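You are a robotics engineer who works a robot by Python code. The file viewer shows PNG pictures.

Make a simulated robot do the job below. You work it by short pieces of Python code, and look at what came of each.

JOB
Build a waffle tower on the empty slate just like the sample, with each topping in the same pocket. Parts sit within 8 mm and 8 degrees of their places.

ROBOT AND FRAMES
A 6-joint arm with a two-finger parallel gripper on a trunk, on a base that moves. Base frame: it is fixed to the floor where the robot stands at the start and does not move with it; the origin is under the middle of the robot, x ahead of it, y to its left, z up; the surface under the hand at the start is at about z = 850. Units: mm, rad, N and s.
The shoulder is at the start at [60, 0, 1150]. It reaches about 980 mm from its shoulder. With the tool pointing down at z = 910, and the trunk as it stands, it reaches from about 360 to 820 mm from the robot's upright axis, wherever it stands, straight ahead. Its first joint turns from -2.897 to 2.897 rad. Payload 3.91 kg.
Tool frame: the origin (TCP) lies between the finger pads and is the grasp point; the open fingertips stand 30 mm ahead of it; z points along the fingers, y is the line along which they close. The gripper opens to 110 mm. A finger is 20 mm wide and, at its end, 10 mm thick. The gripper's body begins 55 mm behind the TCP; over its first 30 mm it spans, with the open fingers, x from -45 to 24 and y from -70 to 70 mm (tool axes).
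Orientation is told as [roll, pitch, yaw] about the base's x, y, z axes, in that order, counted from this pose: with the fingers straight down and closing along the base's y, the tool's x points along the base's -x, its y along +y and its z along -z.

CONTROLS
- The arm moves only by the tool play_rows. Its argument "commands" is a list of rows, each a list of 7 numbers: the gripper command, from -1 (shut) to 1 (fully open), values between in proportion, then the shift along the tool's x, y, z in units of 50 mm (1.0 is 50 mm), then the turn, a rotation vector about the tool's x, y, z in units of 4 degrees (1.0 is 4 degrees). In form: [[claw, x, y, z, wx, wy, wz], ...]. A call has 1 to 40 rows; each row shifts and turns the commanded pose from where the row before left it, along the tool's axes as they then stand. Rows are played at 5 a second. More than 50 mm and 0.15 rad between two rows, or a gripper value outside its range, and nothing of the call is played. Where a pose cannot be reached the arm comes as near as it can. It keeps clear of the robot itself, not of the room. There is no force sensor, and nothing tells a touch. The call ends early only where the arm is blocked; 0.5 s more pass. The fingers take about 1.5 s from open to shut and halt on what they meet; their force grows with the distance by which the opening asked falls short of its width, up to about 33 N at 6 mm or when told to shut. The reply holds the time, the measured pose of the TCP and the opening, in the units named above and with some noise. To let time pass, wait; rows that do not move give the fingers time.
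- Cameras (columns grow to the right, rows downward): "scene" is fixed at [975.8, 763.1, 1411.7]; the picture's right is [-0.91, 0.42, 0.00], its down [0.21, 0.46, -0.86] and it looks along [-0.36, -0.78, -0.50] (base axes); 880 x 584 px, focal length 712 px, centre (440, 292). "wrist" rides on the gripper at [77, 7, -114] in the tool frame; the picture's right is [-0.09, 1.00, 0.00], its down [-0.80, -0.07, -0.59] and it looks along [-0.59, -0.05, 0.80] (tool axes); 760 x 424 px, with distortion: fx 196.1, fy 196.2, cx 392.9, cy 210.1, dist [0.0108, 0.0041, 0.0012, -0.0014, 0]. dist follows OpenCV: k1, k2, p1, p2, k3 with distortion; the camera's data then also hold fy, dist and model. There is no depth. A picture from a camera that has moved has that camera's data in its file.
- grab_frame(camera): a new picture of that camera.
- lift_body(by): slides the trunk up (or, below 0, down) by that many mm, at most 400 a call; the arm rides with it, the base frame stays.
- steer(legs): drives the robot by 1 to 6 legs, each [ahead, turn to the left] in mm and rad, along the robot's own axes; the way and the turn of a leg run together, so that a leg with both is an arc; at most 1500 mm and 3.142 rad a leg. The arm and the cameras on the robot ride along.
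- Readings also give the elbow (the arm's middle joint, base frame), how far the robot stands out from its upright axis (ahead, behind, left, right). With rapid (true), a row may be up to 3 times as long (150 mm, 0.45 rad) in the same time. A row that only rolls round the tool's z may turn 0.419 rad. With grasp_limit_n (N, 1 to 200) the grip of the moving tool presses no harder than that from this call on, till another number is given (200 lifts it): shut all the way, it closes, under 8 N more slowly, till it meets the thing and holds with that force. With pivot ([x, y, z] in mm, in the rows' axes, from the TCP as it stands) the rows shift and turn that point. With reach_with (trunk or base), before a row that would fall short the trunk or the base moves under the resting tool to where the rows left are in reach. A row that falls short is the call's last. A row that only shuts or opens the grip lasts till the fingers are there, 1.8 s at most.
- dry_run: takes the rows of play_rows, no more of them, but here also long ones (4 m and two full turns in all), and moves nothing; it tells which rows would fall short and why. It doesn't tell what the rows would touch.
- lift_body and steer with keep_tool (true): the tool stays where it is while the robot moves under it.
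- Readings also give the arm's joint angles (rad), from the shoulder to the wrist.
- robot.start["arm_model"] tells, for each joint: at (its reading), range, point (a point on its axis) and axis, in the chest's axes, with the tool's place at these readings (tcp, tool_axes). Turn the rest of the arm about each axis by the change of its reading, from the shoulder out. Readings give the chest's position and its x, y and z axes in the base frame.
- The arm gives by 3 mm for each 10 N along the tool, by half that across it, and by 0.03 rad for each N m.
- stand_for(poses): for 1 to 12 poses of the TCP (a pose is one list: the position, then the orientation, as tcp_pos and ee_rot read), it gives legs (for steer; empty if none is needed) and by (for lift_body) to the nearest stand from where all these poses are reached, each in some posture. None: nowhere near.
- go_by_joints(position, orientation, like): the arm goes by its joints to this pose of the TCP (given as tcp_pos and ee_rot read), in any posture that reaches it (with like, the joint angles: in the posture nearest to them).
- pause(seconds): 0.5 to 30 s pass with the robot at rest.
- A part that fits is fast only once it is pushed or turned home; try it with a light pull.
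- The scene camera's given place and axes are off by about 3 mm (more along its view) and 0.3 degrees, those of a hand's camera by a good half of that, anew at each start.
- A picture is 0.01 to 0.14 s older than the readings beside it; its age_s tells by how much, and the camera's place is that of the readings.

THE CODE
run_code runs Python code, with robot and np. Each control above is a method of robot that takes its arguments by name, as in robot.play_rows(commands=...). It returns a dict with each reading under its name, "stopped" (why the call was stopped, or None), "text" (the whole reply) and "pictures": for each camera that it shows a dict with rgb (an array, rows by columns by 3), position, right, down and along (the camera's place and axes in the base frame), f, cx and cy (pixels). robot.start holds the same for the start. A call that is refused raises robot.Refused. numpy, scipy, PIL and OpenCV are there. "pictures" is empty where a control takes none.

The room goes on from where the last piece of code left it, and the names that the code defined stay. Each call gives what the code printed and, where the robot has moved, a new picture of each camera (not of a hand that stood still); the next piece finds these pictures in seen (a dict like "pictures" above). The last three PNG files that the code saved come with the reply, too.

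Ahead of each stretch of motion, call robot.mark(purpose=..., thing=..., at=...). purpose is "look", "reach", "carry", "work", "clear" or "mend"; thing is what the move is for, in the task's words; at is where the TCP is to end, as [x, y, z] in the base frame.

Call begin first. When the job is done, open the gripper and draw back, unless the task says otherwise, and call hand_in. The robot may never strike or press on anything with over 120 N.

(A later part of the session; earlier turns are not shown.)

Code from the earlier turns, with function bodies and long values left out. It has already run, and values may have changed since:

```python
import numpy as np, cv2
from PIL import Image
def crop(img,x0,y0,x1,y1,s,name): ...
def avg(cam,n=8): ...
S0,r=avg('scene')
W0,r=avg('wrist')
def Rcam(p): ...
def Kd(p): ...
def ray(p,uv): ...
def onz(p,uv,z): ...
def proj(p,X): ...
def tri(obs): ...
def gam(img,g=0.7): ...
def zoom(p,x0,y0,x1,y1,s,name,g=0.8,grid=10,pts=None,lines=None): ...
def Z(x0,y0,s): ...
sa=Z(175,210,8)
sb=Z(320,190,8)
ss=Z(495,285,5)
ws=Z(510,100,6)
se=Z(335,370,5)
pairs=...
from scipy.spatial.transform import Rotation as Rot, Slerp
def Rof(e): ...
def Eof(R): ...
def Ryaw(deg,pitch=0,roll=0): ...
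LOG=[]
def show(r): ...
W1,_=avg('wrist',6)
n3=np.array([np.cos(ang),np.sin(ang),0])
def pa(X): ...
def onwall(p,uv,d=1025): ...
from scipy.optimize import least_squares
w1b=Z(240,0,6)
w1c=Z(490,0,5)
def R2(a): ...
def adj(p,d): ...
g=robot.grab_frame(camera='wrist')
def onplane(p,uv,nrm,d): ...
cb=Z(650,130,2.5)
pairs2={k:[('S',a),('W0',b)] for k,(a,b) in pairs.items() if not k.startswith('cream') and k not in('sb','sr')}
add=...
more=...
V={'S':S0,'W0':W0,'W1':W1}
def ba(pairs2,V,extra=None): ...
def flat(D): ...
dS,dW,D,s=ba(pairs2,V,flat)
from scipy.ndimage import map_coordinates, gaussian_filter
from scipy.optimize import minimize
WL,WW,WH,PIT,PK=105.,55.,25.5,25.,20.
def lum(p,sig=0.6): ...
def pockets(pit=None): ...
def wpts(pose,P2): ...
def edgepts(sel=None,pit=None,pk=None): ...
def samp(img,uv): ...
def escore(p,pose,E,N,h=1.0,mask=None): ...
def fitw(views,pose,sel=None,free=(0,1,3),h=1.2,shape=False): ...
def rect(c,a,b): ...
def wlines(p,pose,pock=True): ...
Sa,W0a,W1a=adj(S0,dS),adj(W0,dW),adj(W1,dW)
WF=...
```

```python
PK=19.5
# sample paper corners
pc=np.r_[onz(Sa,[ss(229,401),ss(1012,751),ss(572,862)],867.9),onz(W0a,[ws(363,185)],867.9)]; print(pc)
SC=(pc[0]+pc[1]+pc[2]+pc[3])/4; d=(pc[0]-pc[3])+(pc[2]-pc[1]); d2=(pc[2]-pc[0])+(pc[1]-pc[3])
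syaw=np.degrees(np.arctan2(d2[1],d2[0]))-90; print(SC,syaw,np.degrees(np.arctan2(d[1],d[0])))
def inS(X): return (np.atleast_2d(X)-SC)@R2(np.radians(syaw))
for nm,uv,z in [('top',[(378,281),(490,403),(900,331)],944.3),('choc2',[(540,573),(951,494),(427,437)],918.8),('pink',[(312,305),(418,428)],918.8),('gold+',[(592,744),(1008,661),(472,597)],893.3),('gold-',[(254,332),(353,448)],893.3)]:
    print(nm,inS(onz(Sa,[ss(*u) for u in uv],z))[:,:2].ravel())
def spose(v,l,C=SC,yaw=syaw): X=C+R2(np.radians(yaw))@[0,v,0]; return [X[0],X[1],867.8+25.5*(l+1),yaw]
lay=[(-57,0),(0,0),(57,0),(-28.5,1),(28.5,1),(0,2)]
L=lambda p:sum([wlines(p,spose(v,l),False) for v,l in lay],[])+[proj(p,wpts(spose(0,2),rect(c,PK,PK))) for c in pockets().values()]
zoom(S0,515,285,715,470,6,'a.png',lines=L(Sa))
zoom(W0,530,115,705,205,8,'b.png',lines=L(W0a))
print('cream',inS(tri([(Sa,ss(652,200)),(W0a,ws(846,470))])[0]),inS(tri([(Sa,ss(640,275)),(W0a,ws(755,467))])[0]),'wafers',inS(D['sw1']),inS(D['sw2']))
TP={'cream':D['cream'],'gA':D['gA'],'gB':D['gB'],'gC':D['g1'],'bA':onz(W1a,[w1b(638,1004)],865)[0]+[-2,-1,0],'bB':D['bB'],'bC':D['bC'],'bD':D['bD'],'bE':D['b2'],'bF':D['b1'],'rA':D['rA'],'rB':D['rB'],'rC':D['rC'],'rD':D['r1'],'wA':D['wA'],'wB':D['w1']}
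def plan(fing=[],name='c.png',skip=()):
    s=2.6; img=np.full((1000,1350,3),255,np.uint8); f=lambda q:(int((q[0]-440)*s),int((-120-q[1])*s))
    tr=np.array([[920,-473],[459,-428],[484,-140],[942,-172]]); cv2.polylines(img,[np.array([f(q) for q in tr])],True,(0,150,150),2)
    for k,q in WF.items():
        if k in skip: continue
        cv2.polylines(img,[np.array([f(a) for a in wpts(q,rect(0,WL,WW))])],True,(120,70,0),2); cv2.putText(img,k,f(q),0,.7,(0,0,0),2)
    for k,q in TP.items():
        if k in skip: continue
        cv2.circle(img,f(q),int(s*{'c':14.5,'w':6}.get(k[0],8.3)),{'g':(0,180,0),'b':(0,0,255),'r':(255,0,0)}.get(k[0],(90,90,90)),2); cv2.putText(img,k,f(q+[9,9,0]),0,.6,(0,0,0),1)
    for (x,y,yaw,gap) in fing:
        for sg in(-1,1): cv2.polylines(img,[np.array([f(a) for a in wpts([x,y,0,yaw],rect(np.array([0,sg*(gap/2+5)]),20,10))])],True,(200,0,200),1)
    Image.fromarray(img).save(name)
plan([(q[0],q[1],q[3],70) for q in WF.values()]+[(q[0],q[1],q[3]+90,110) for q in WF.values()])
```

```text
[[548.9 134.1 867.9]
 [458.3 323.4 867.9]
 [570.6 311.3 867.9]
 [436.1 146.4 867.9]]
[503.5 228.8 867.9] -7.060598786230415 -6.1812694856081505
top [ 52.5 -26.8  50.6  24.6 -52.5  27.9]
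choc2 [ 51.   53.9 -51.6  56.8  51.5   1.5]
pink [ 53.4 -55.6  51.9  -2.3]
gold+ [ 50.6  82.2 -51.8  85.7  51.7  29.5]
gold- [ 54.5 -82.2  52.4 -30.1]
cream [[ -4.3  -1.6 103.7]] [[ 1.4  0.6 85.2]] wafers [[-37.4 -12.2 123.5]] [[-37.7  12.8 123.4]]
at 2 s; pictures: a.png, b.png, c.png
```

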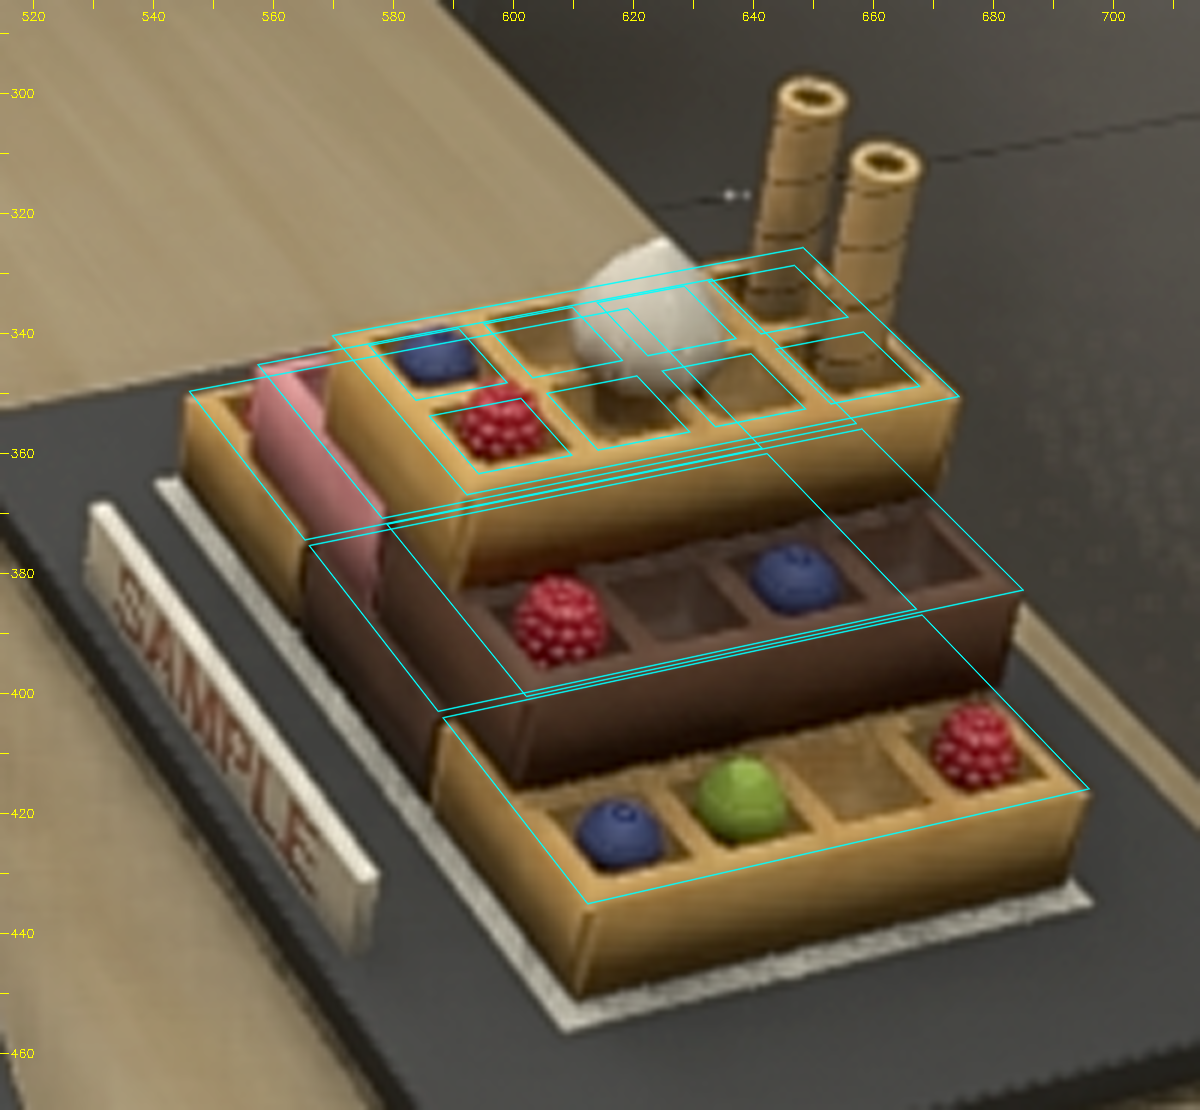

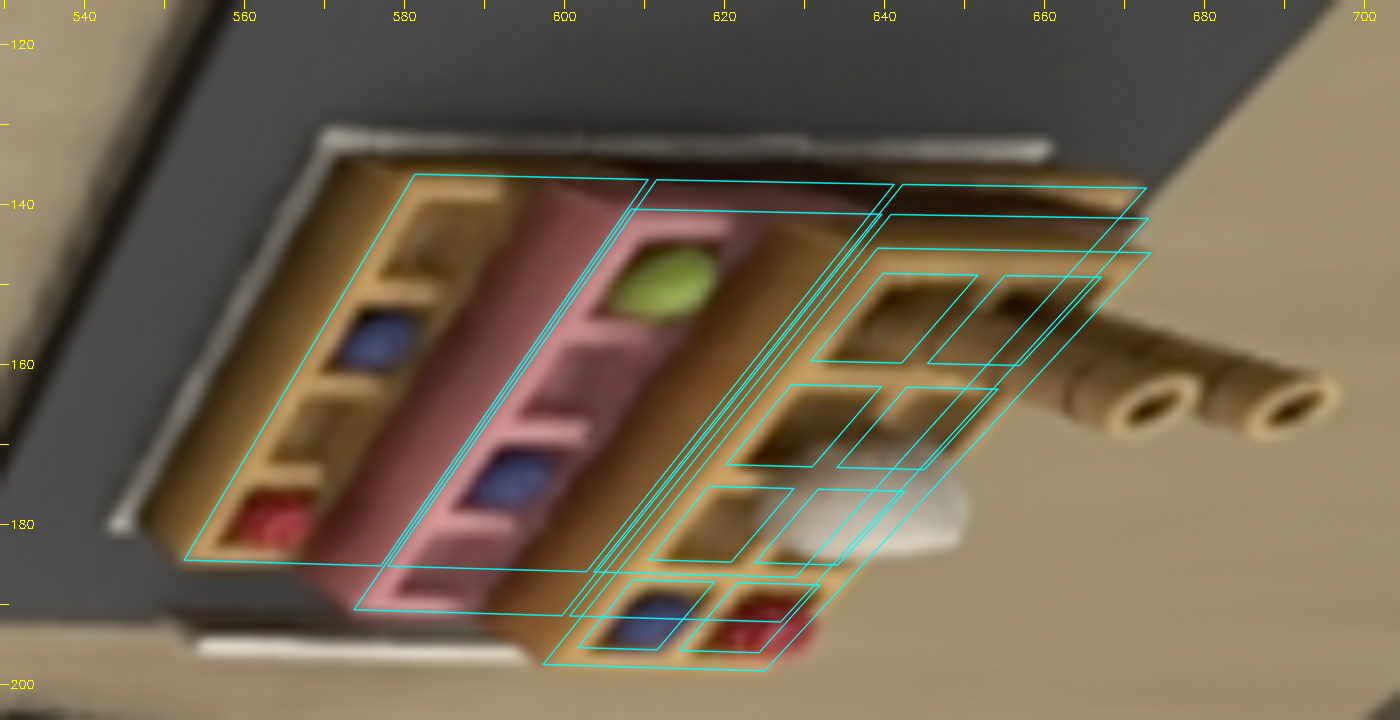

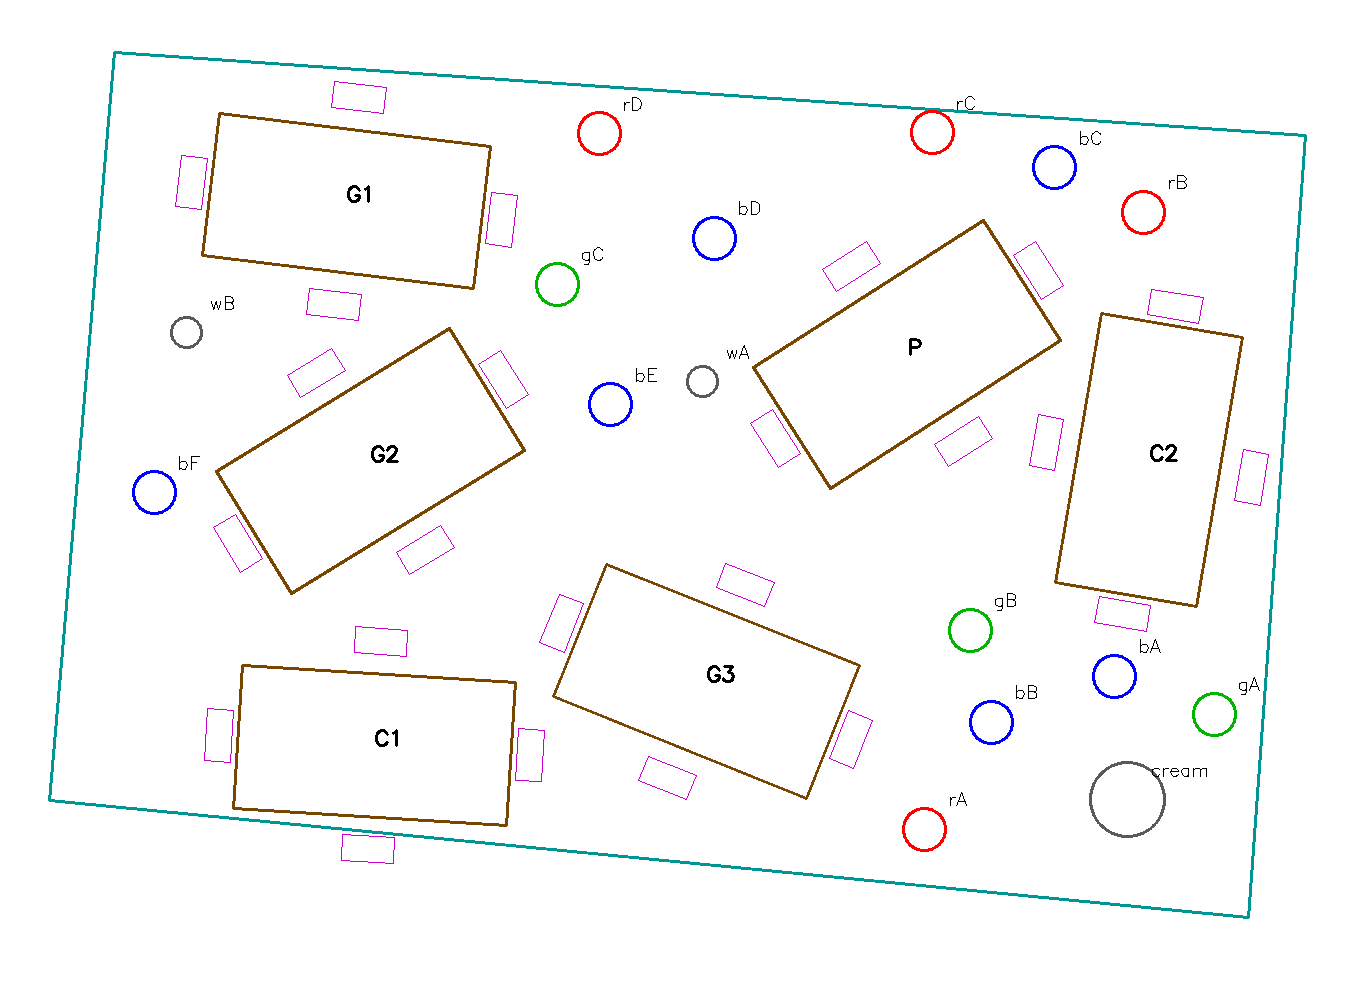

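```python
def arc(s,L,t):
    x,y,h=s; c=L*np.sinc(t/2/np.pi); return np.array([x+c*np.cos(h+t/2),y+c*np.sin(h+t/2),h+t])
tgt=np.array([144.5,-108,-0.135])
sol=least_squares(lambda v:arc(arc([0,0,0],45,v[0]),v[1],tgt[2]-v[0])[:2]-tgt[:2],[-1,140]).x
legs=[[45,float(sol[0])],[float(sol[1]),float(tgt[2]-sol[0])]]; print(legs)
mid=arc([0,0,0],*legs[0]); hm=np.r_[mid[:2],0]+R2(mid[2])@[490,-205,1010]; print('hand at most',hm,pa(hm))
print('basket',pa(onz(Sa,[(440,154),(289,169)],853)),pa(onz(Sa,[(452,112),(275,131)],950)))
for f_ in np.linspace(0,1,8):
    s_=arc(mid,legs[1][0]*f_,legs[1][1]*f_); c=np.r_[s_[:2],0]+np.array([[150,170,0],[135,200,0],[150,-80,0]])@R2(s_[2]).T
    h_=np.r_[s_[:2],0]+np.array([[490,-280,0]])@R2(s_[2]).T
    print((c@n3).max().round(),pa(h_)[0,:2])
```

```text
[[45, -1.1804073247924767], [144.5338409063241, 1.0454073247924767]]
hand at most [  32.1 -554.8 1010. ] [[ 106.7 -545.4 1010. ]]
basket [[ 401.3 -653.4  853. ]
 [ 752.6 -655.7  853. ]] [[ 372.3 -654.1  950. ]
 [ 774.8 -628.1  950. ]]
279.0 [  41.8 -583. ]
290.0 [ 137.4 -593.2]
299.0 [ 233.4 -589. ]
304.0 [ 327.8 -570.7]
307.0 [ 418.3 -538.4]
310.0 [ 503.1 -493.1]
311.0 [ 580.1 -435.7]
308.0 [ 647.8 -367.4]
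at 2 s; pictures: none, as the robot has not moved
```

```python
robot.mark(purpose='reach',thing='golden waffle',at=[712,-382,900])
r=robot.lift_body(by=-160); show(r)
r=robot.steer(legs=legs); show(r); print(r['text']); last=r
W2,_=avg('wrist',5)
```

```text
t 4.2 tcp [477.1, -205.2, 1037.6] rot(deg) [-0.06, -29.91, 0.0] gap 109.9 stopped None
   q [0.576, 0.023, 0.0, 2.136, 0.503, 0.593, -0.941] elbow [103.5, -25.5, 1392.2] chest [-0.2, 0.6, 989.4] base [2.6, 6.4, -0.003]
t 10.2 tcp [240.7, -561.0, 1037.6] rot(deg) [0.0, -30.08, -47.38] gap 109.9 stopped stopped in leg 2: the robot was blocked; the commanded pose is now the measured one
   q [0.571, 0.023, 0.0, 2.138, 0.51, 0.592, -0.949] elbow [116.6, -162.2, 1385.0] chest [69.6, -71.2, 989.2] base [69.7, -72.7, -0.838]
t: 10.2
tcp_pos: [240.7, -561.0, 1037.6]
ee_rot: [0.0, -0.525, -0.827]
finger_gap: 109.9
joint angles: [0.571, 0.023, 0.0, 2.138, 0.51, 0.592, -0.949]
elbow: [116.6, -162.2, 1385.0]
trunk travel left (down, up): [-415.0, 195.0]
robot x, y, heading: [69.7, -72.7, -0.838]
stands out: [503.0, 260.0, 263.0, 272.0]
chest position: [69.6, -71.2, 989.2]
chest axes: [[0.6705, -0.7419, 0.0], [0.7419, 0.6705, 0.0], [0.0, 0.0, 1.0]]
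stopped in leg 2: the robot was blocked; the commanded pose is now the measured one
at 10 s; pictures: scene, wrist
```

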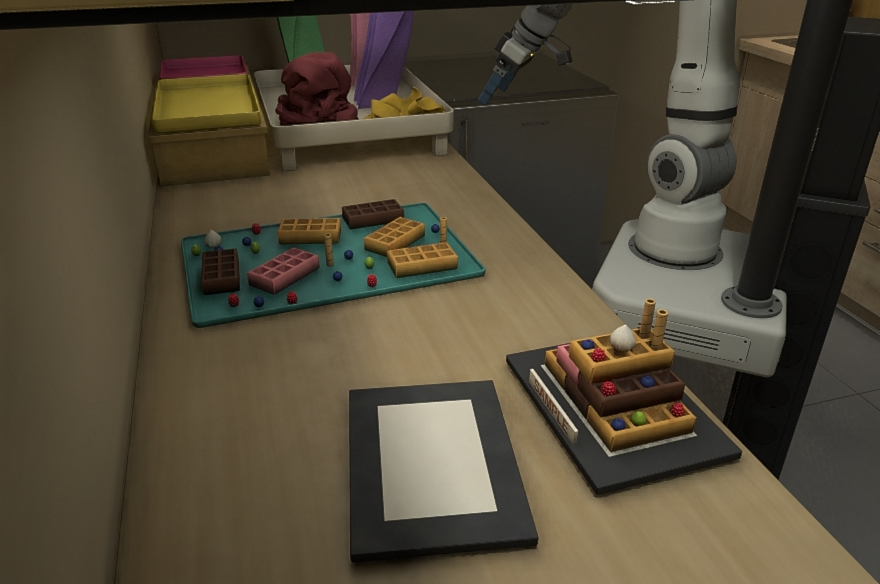

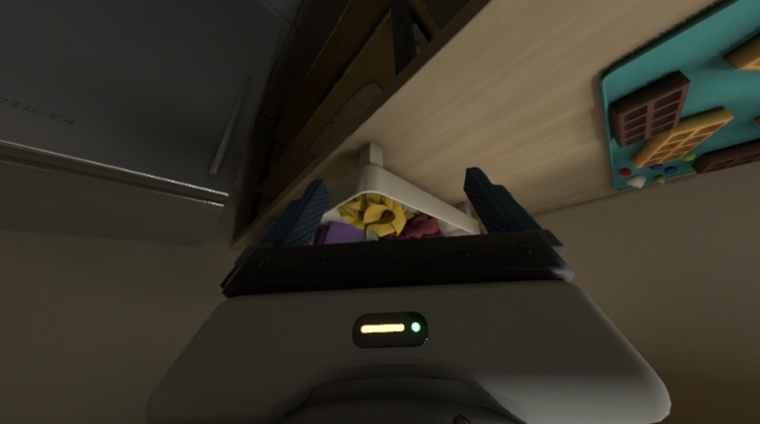

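```python
S2,_=avg('scene',5)
zoom(S2,570,180,880,500,4,'a.png',g=0.6)
zoom(W2,200,0,560,220,4,'b.png',g=0.4)
zoom(S0,640,120,880,330,5,'c.png',g=0.8)
```

```text
at 10 s; pictures: a.png, b.png, c.png
```

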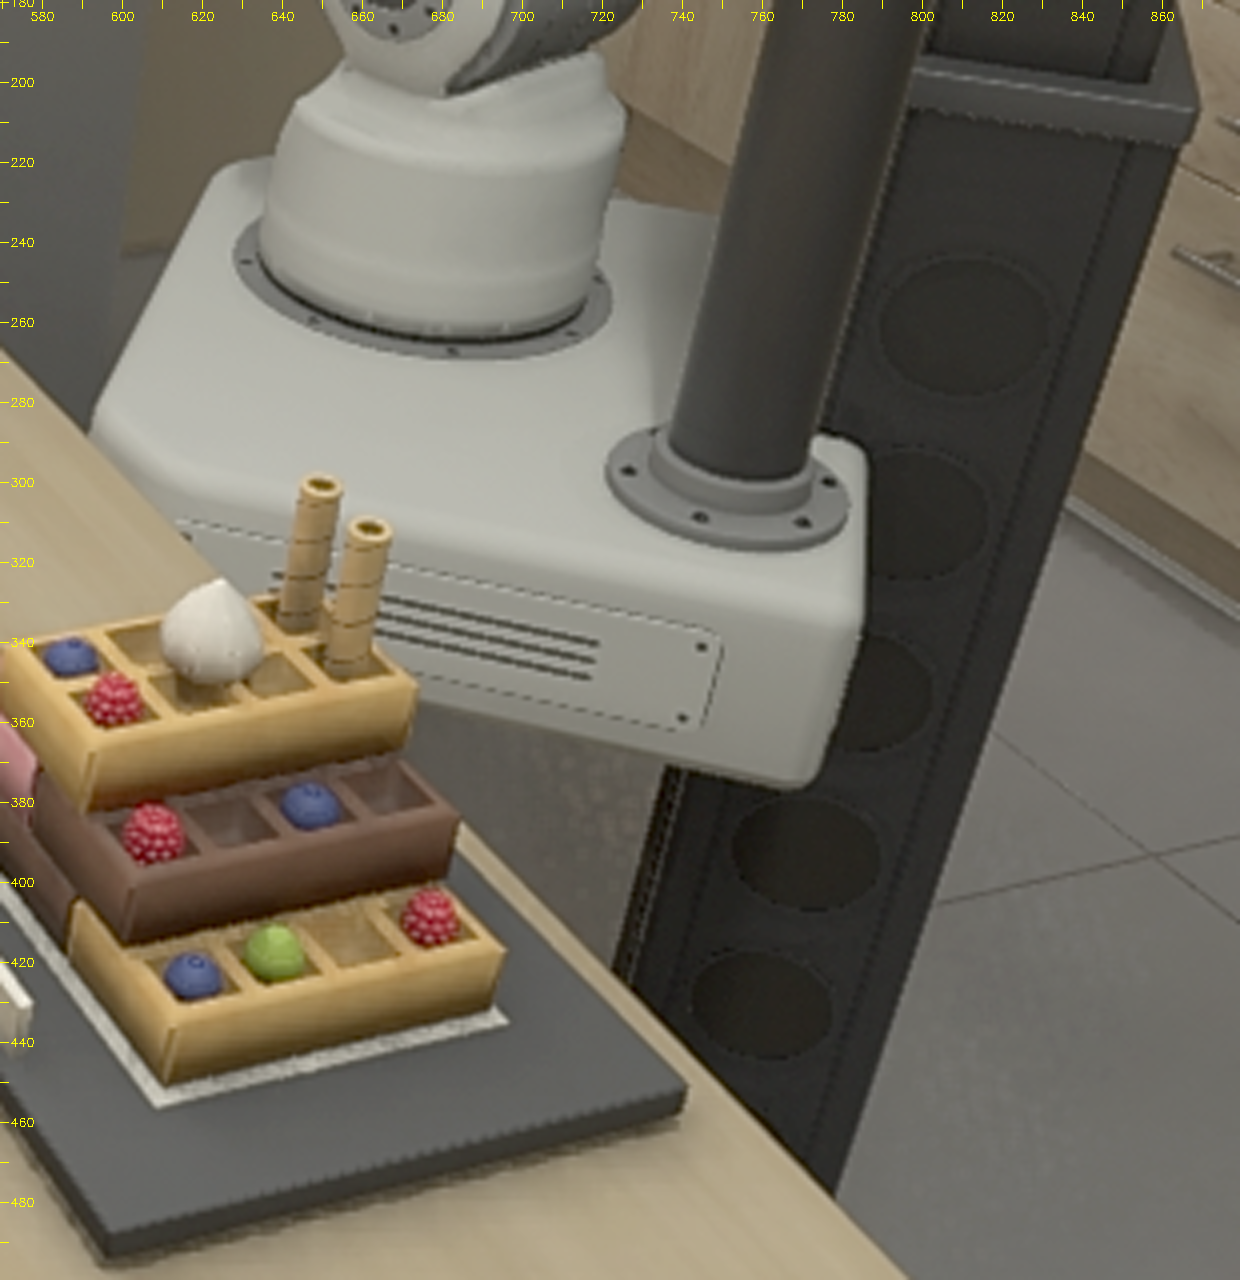

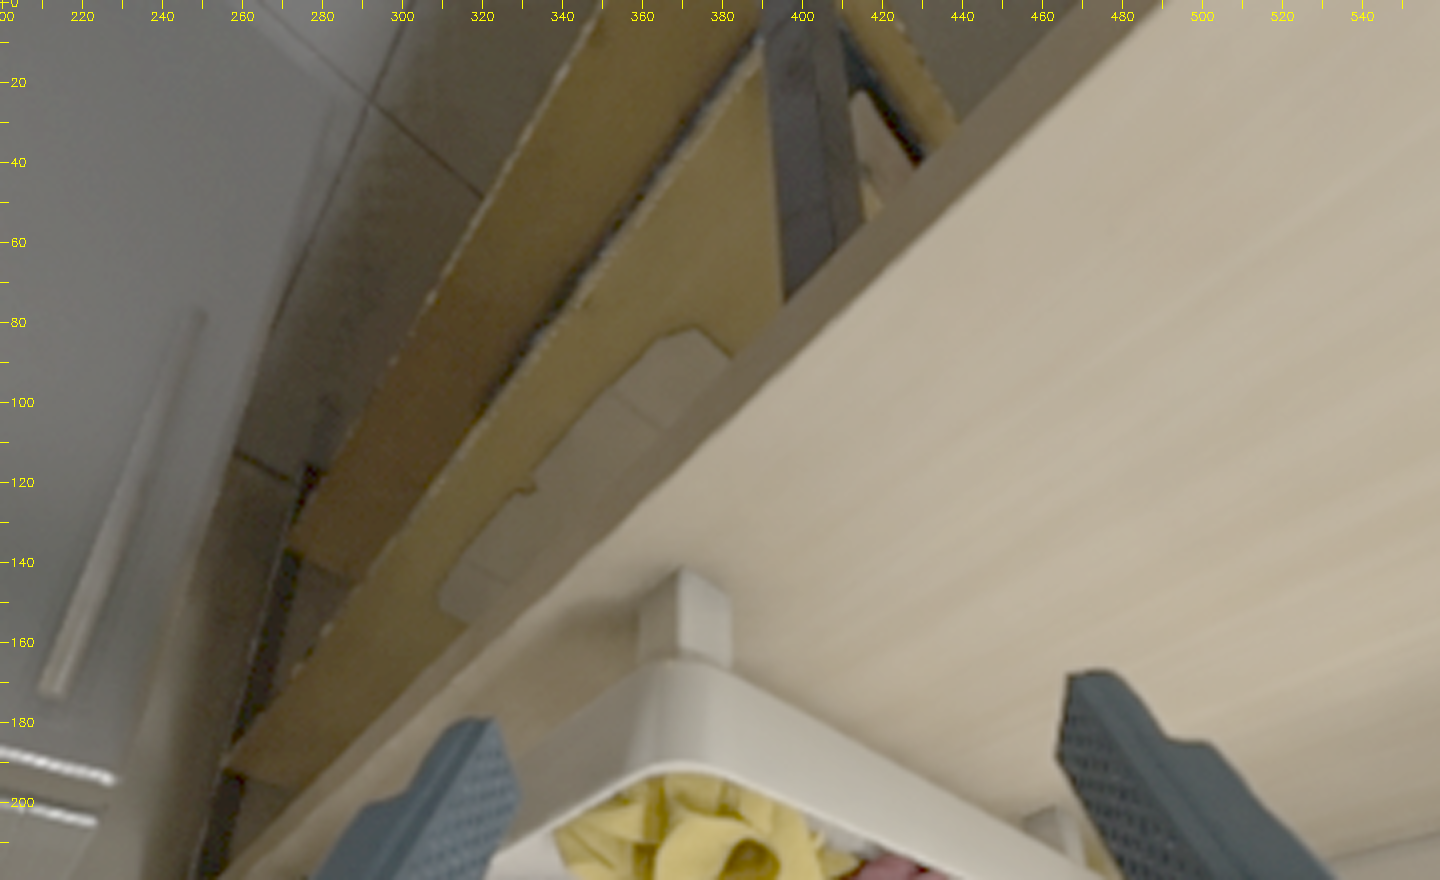

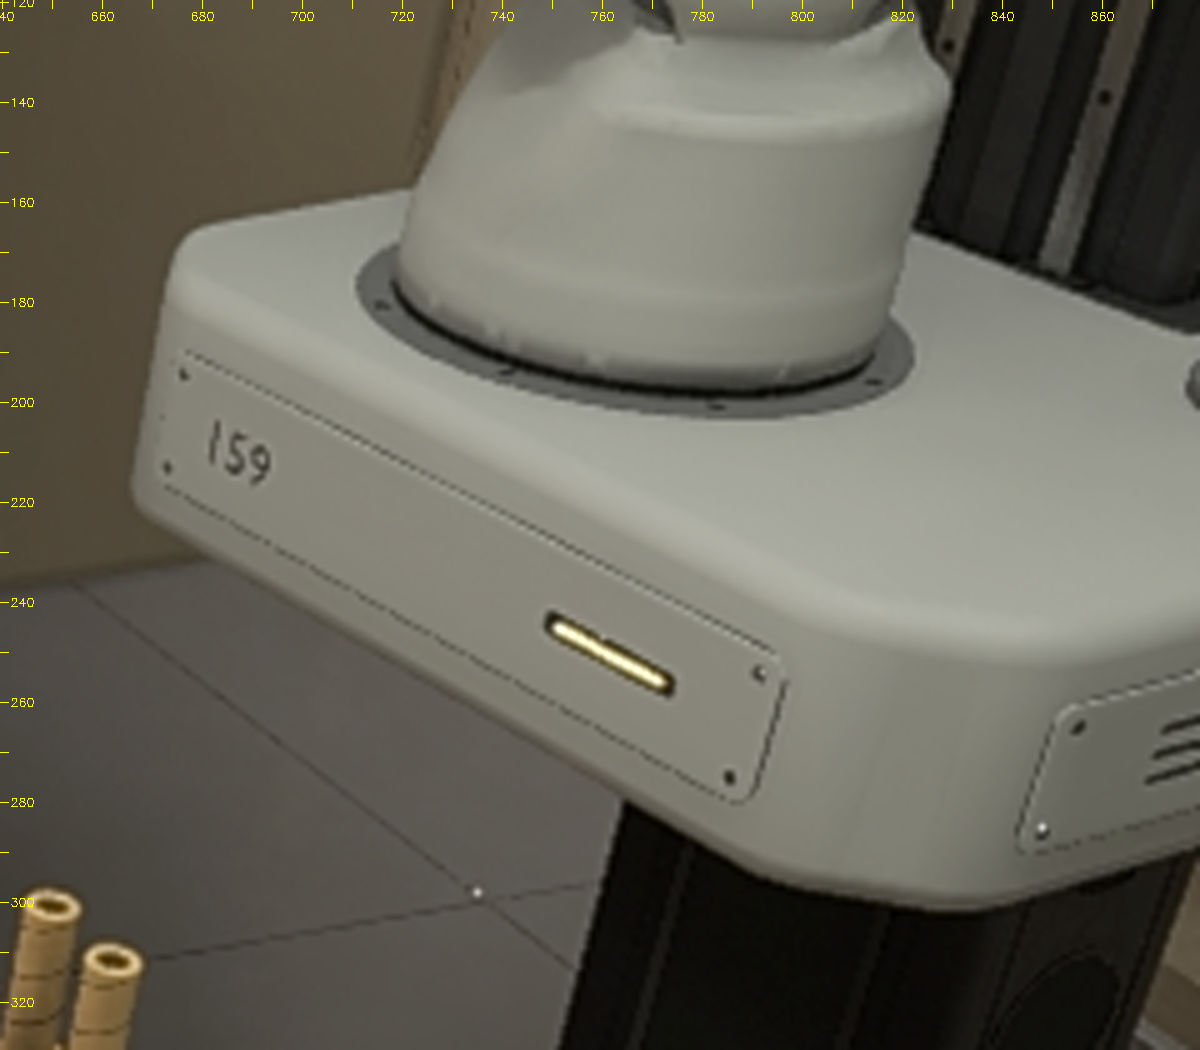

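```python
S2a=adj(S2,dS); c2=Z(570,180,4); c0=Z(640,120,5)
cp=np.array(last['chest position']); hd=-0.836
def chest(X): return (np.atleast_2d(X)-cp)@R2(hd)
print('top outline',chest(onz(S2a,[c2(215,180),c2(92,420),c2(200,480),c2(420,535),c2(820,600),c2(866,455)],826))[:,:2])
print('screws side',tri([(dict(Sa,position=Sa['position']-[0,0,1149]),c0(1078,727)),(dict(S2a,position=chest(S2a['position'])[0],right=S2a['right']@R2(hd),down=S2a['down']@R2(hd),along=S2a['along']@R2(hd)),c2(187,537))]))
W2a=adj(W2,dW); wz=Z(200,0,4)
print('table top edge',pa(onz(W2a,[wz(1160,0),wz(500,630)],853)), 'under edge',pa(onplane(W2a,[wz(1075,0),wz(790,300)],n3,352)))
print('floor seen to',pa(onz(W2a,[wz(1070,0),wz(965,110)],0)))
s0=np.array([69.6,-71.2,hd]); legs=[[0,0.28],[84,0.42]]
s1=arc(s0,*legs[0])
def corner(s_): return ((np.r_[s_[:2],0]+np.array([[152,238,0],[152,-110,0]])@R2(s_[2]).T)@n3).max().round()
print('now',corner(s0),[corner(arc(s1,legs[1][0]*f_,legs[1][1]*f_)) for f_ in np.linspace(0,1,6)])
e=arc(s1,*legs[1]); print(e,pa([e[0],e[1],0]))
```

```text
top outline [[ 165.   -77.7]
 [ 166.7  182.6]
 [ 115.7  214. ]
 [  28.6  222.2]
 [-115.9  210.5]
 [-130.7   86.3]]
screws side (array([ 116.5,  223.3, -186.2]), [array([-0.1, -0.7]), array([-0.2,  0.6])])
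table top edge [[ 355.7 -429.8  853. ]
 [ 354.4 -732.4  853. ]] under edge [[ 352.  -444.   831.6]
 [ 352.  -541.1  833.5]]
floor seen to [[ 751.3 -466.     0. ]
 [ 751.  -588.     0. ]]
now 348.0 [np.float64(315.0), np.float64(316.0), np.float64(317.0), np.float64(316.0), np.float64(315.0), np.float64(312.0)]
[148.  -99.5  -0.1] [[160.1 -78.6   0. ]]
at 10 s; pictures: none, as the robot has not moved
```

```python
legs=[[0,0.25],[78,0.45]]
robot.mark(purpose='mend',thing='stand at the counter, chest clear of the edge',at=[590,-365,1038])
r=robot.steer(legs=legs); show(r); last=r
print(pa(r['chest position']), r['chest axes'])
W3,_=avg('wrist',5); S3,_=avg('scene',5)
```

```text
t 12.8 tcp [585.2, -374.9, 1036.7] rot(deg) [-0.11, -30.02, -7.79] gap 109.9 stopped None
   q [0.569, 0.023, 0.0, 2.14, 0.51, 0.592, -0.949] elbow [234.4, -147.4, 1389.9] chest [141.6, -106.4, 989.8] base [142.6, -108.2, -0.141]
[[154.7 -86.3 989.8]] [[0.9895, -0.1445, 0.0004], [0.1445, 0.9895, -0.0008], [-0.0002, 0.0009, 1.0]]
at 13 s; pictures: scene, wrist
```

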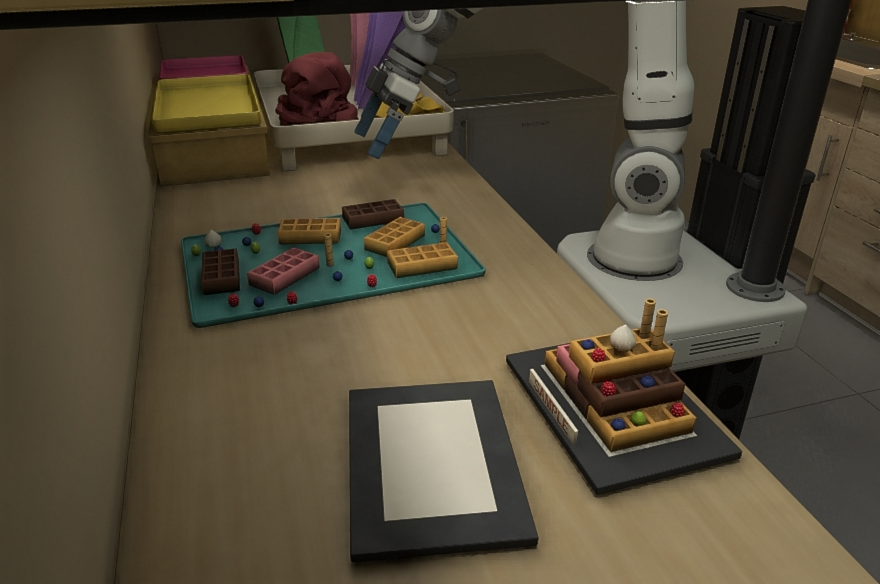

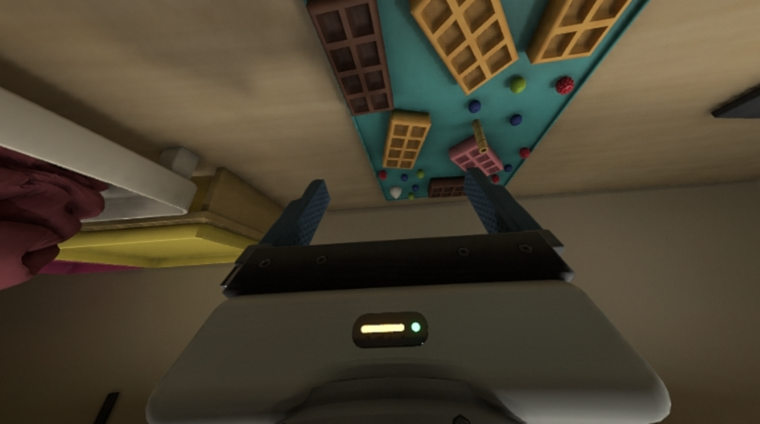

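```python
W3a=adj(W3,dW)
for k in ('G3','C1','P'):
    print(k,WF[k],*fitw([W3a],WF[k]))
CMD={'p':np.array(last['tcp_pos'],float),'R':Rof(last['ee_rot']),'g':1.0}
def claw(gap): return float(np.clip(gap/55-1,-1,1))
def dense(P,blend):
    P=[np.array(p,float) for p in P]; out=[P[0]]
    for i in range(1,len(P)-1):
        a,b,c=P[i-1],P[i],P[i+1]; bl=blend[i-1] if hasattr(blend,'__len__') else blend
        la,lc=np.linalg.norm(a-b),np.linalg.norm(c-b)
        ra=min(bl,la*(1 if i==1 else .5)); rc=min(bl,lc*(1 if i==len(P)-2 else .5))
        A=b+(a-b)/la*ra; C=b+(c-b)/lc*rc
        for t in np.linspace(0,1,30): out.append((1-t)**2*A+2*t*(1-t)*b+t*t*C)
    out.append(P[-1]); out=np.array(out)
    s=np.r_[0,np.cumsum(np.linalg.norm(np.diff(out,axis=0),axis=1))]
    ss_=np.linspace(0,s[-1],max(int(s[-1]*2),20))
    return np.c_[[np.interp(ss_,s,out[:,j]) for j in range(3)]].T,ss_
def traj(wps,R=None,gap=None,v=46,acc=13,blend=40,rspan=(0,0),gspan=(0,0),vend=2,v0=3):
    """poses at 5 Hz; rspan/gspan: mm at start/end of the path with no turn / no change of opening"""
    P,s=dense([CMD['p']]+list(wps),blend); Ls=s[-1]; ds=s[1]-s[0]
    R=CMD['R'] if R is None else R; rv=Rot.from_matrix(CMD['R'].T@R).as_rotvec(); th=np.linalg.norm(rv)
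    u=np.clip((s-rspan[0])/max(Ls-rspan[0]-rspan[1],1e-6),0,1); fr=.5*u+.5*(3*u*u-2*u**3)
    gu=np.clip((s-gspan[0])/max(Ls-gspan[0]-gspan[1],1e-6),0,1); g1=CMD['g'] if gap is None else claw(gap)
    T=np.gradient(P,axis=0)/ds; kap=gaussian_filter(np.linalg.norm(np.gradient(T,axis=0),axis=1)/ds,3)
    vm=np.minimum(np.minimum(v,np.sqrt(acc*1.3/np.maximum(kap,1e-6))),0.14/np.maximum(np.gradient(fr)/ds*th,1e-9))
    vm[0]=min(vm[0],v0); vm[-1]=min(vm[-1],vend)
    for i in range(1,len(s)): vm[i]=min(vm[i],np.sqrt(vm[i-1]**2+2*acc*ds))
    for i in range(len(s)-2,-1,-1): vm[i]=min(vm[i],np.sqrt(vm[i+1]**2+2*acc*.7*ds))
    t=np.r_[0,np.cumsum(ds/(.5*(vm[1:]+vm[:-1])))]; n=int(np.ceil(t[-1])); out=[]
    for tk in np.linspace(0,t[-1],n+1)[1:]:
        f=lambda y:np.interp(tk,t,y)
        out.append((np.array([f(P[:,j]) for j in range(3)]),CMD['R']@Rot.from_rotvec(rv*f(fr)).as_matrix(),CMD['g']+(g1-CMD['g'])*f(gu)))
    CMD.update(p=out[-1][0],R=out[-1][1],g=out[-1][2])
    return out
def torows(seq,p,R):
    rows=[]
    for q,Q,g in seq:
        rows.append([float(g)]+(R.T@(q-p)/50).tolist()+(Rot.from_matrix(R.T@Q).as_rotvec()/np.radians(4)).tolist()); p,R=q,Q
    return rows
def grip(gap,n=1):
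    CMD['g']=claw(gap); return [(CMD['p'].copy(),CMD['R'].copy(),CMD['g'])]*n
def play(build,dry=False,**kw):
    global last
    c0=dict(CMD); seq=build(); rows=torows(seq,c0['p'],c0['R'])
    if dry or len(rows)>40:
        CMD.update(c0); print(len(rows),'rows'); return robot.dry_run(commands=rows[:40])['text']
    try: r=robot.play_rows(commands=rows,**kw)
    except Exception: CMD.update(c0); raise
    last=r; LOG.append((dict(CMD),{k:v for k,v in r.items() if k!='pictures'}))
    e=np.array(r['tcp_pos'])-CMD['p']; er=np.degrees(Rot.from_matrix(Rof(r['ee_rot'])@CMD['R'].T).as_rotvec())
    print(len(rows),'rows; t',r['t'],'tcp',r['tcp_pos'],'err',e,'rot err',er.round(2).tolist(),'gap',r['finger_gap'],'elbow',r['elbow'],'q',r['joint angles'],'STOPPED '+r['stopped'] if r['stopped'] else '')
    if r['stopped']: print(r['text']); raise RuntimeError('stopped')
    return r
def dryposes(L):
    seq=[(np.array(p,float),Ryaw(y),1) for p,y in L]
    print(robot.dry_run(commands=torows(seq,CMD['p'],CMD['R']))['text'])
dryposes([((712,-382,940),-22),((874,-427,930),-20),((874,-427,888),-20),((874,-427,940),-20),((801,279,990),-18),((801,279,925),-18),((744,225,1020),72),((511,-248,950),0),((499,-310,888),0)])
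```

```text
G3 [ 711.7 -382.1  882.7  -21.9] [ 712.5 -380.3  882.7  -21.8] 0.4634893129826011
C1 [ 584.  -406.7  882.7   -3.6] [ 583.6 -404.9  882.7   -3.3] 0.6867499231393694
P [ 788.9 -256.2  882.7   32.6] [ 789.8 -252.7  882.7   32.2] 0.2929507563189998
every row is in reach
at 13 s; pictures: scene, wrist
```

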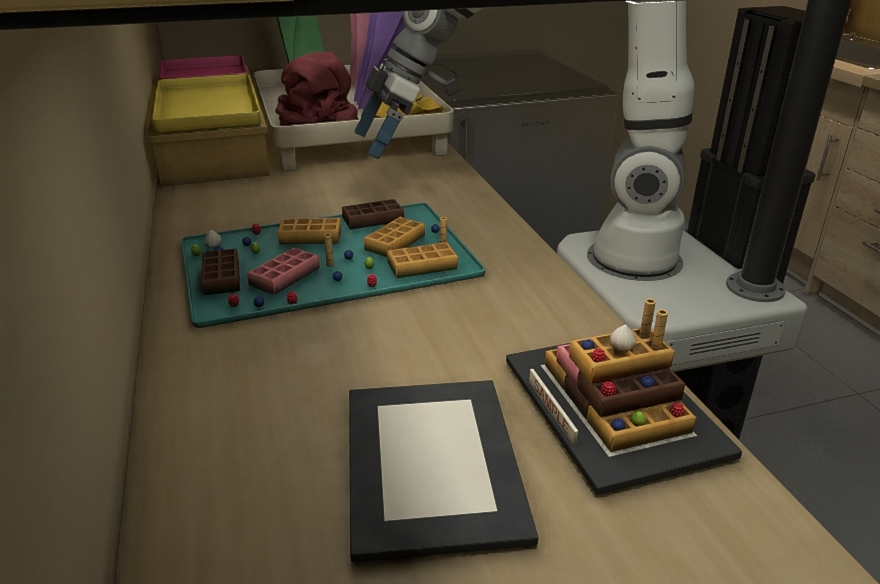

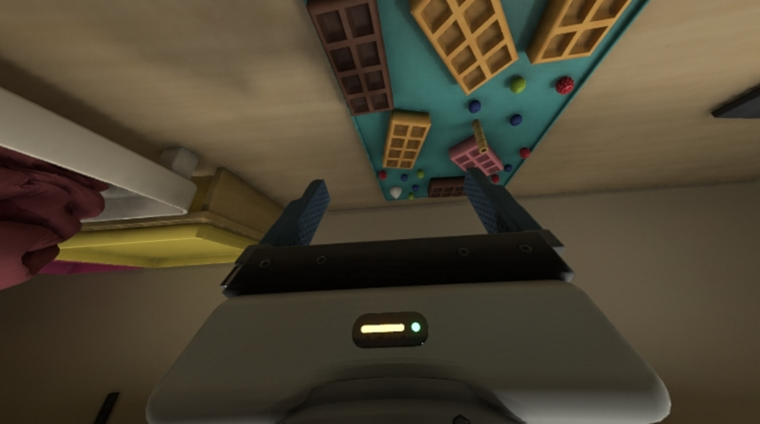

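```python
robot.mark(purpose='reach',thing='golden waffle',at=[712,-381,898])
play(lambda:traj([(712,-381,985),(712,-381,940)],Ryaw(-21.8),gap=76,blend=60,rspan=(0,15),gspan=(0,20)))
W4,_=avg('wrist',5); W4a=adj(W4,dW)
for k in ('G3','C1','G2'): print(k,*fitw([W4a],WF[k]),*fitw([W4a],WF[k],free=(0,1,2,3)))
Rt=Rof(last['ee_rot']); print(Rt.T@(W4['position']-last['tcp_pos']))
zoom(W4,280,110,520,260,5,'a.png',g=0.7,lines=wlines(W4a,WF['G3']))
```

```text
8 rows; t 14.9 tcp [713.0, -379.8, 940.2] err [1.  1.2 0.2] rot err [0.29, 0.26, 0.03] gap 76.5 elbow [419.2, -228.1, 1310.0] q [0.333, 0.557, 0.0, 1.576, 0.002, 1.012, -0.098] 
G3 [ 715.2 -381.   882.7  -21.8] 0.6744756923037128 [ 713.7 -380.3  886.9  -21.8] 0.7201196824555558
C1 [ 585.9 -406.2  882.7   -3.5] 0.4103540288840799 [ 586.8 -404.8  886.7   -3.4] 0.43001927960284175
G2 [ 583.7 -298.5  882.7   17. ] 0.029783948966489365 [ 596.1 -311.6  887.1   25.3] 0.037479057113223344
[  75.4    6.  -114.1]
at 15 s; pictures: scene, wrist, a.png
```

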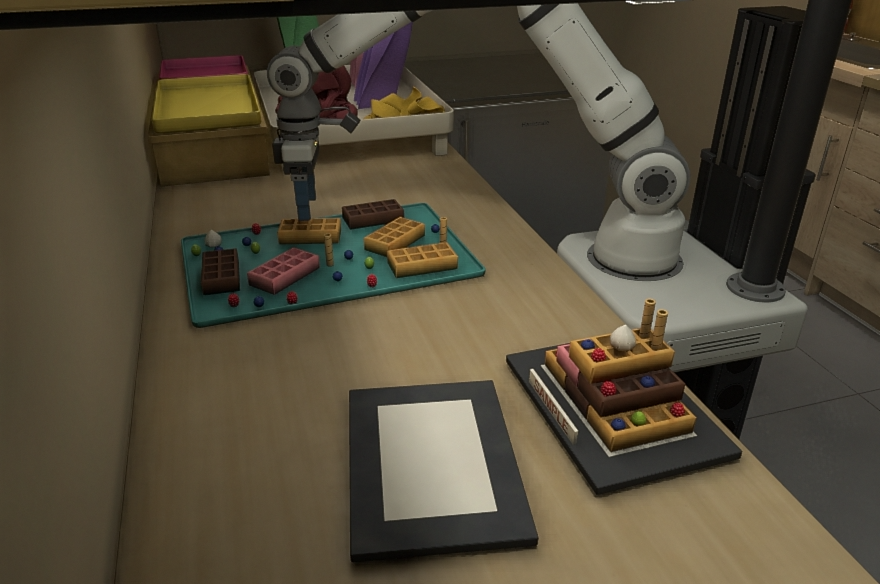

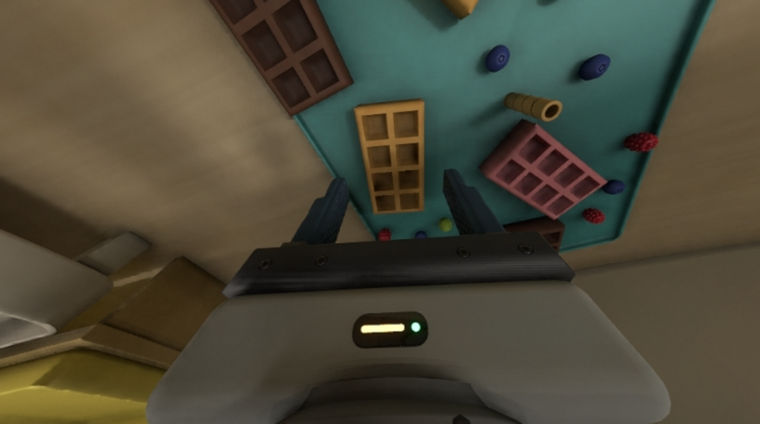

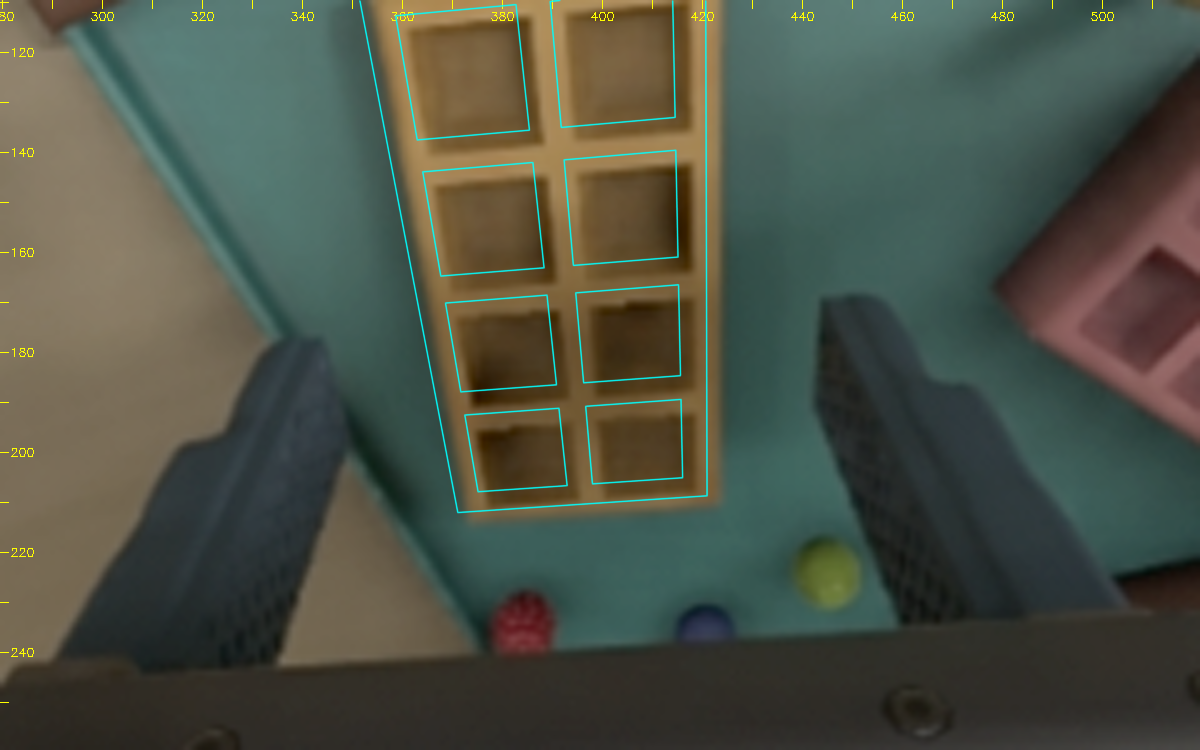

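```python
MP=np.array([77.4,6.6,-114.4]); MR=Rot.from_matrix(Rcam(W0)@Ryaw(0)).as_matrix()
def toolpose(p):
    R=Rot.from_matrix(Rcam(p).T@MR).as_matrix(); return p['position']-R@MP,R
for p in (W0,W1,W3,W4): t_,R_=toolpose(p); print(t_,np.degrees(Eof(R_)).round(2).tolist())
zoom(W4,320,165,360,210,20,'a.png',g=0.55)
zoom(W4,430,158,470,203,20,'b.png',g=0.55)
zoom(W4,440,20,680,260,5,'c.png',g=0.65)
```

```text
[ 375.1 -206.  1169.5] [0.0, 0.0, -0.0]
[ 478.9 -206.  1197.5] [-0.25, -29.83, 0.04]
[ 585.8 -375.6 1038.1] [-0.29, -30.02, -7.62]
[ 714.7 -381.5  940.1] [-0.06, 0.2, -21.72]
at 15 s; pictures: a.png, b.png, c.png
```

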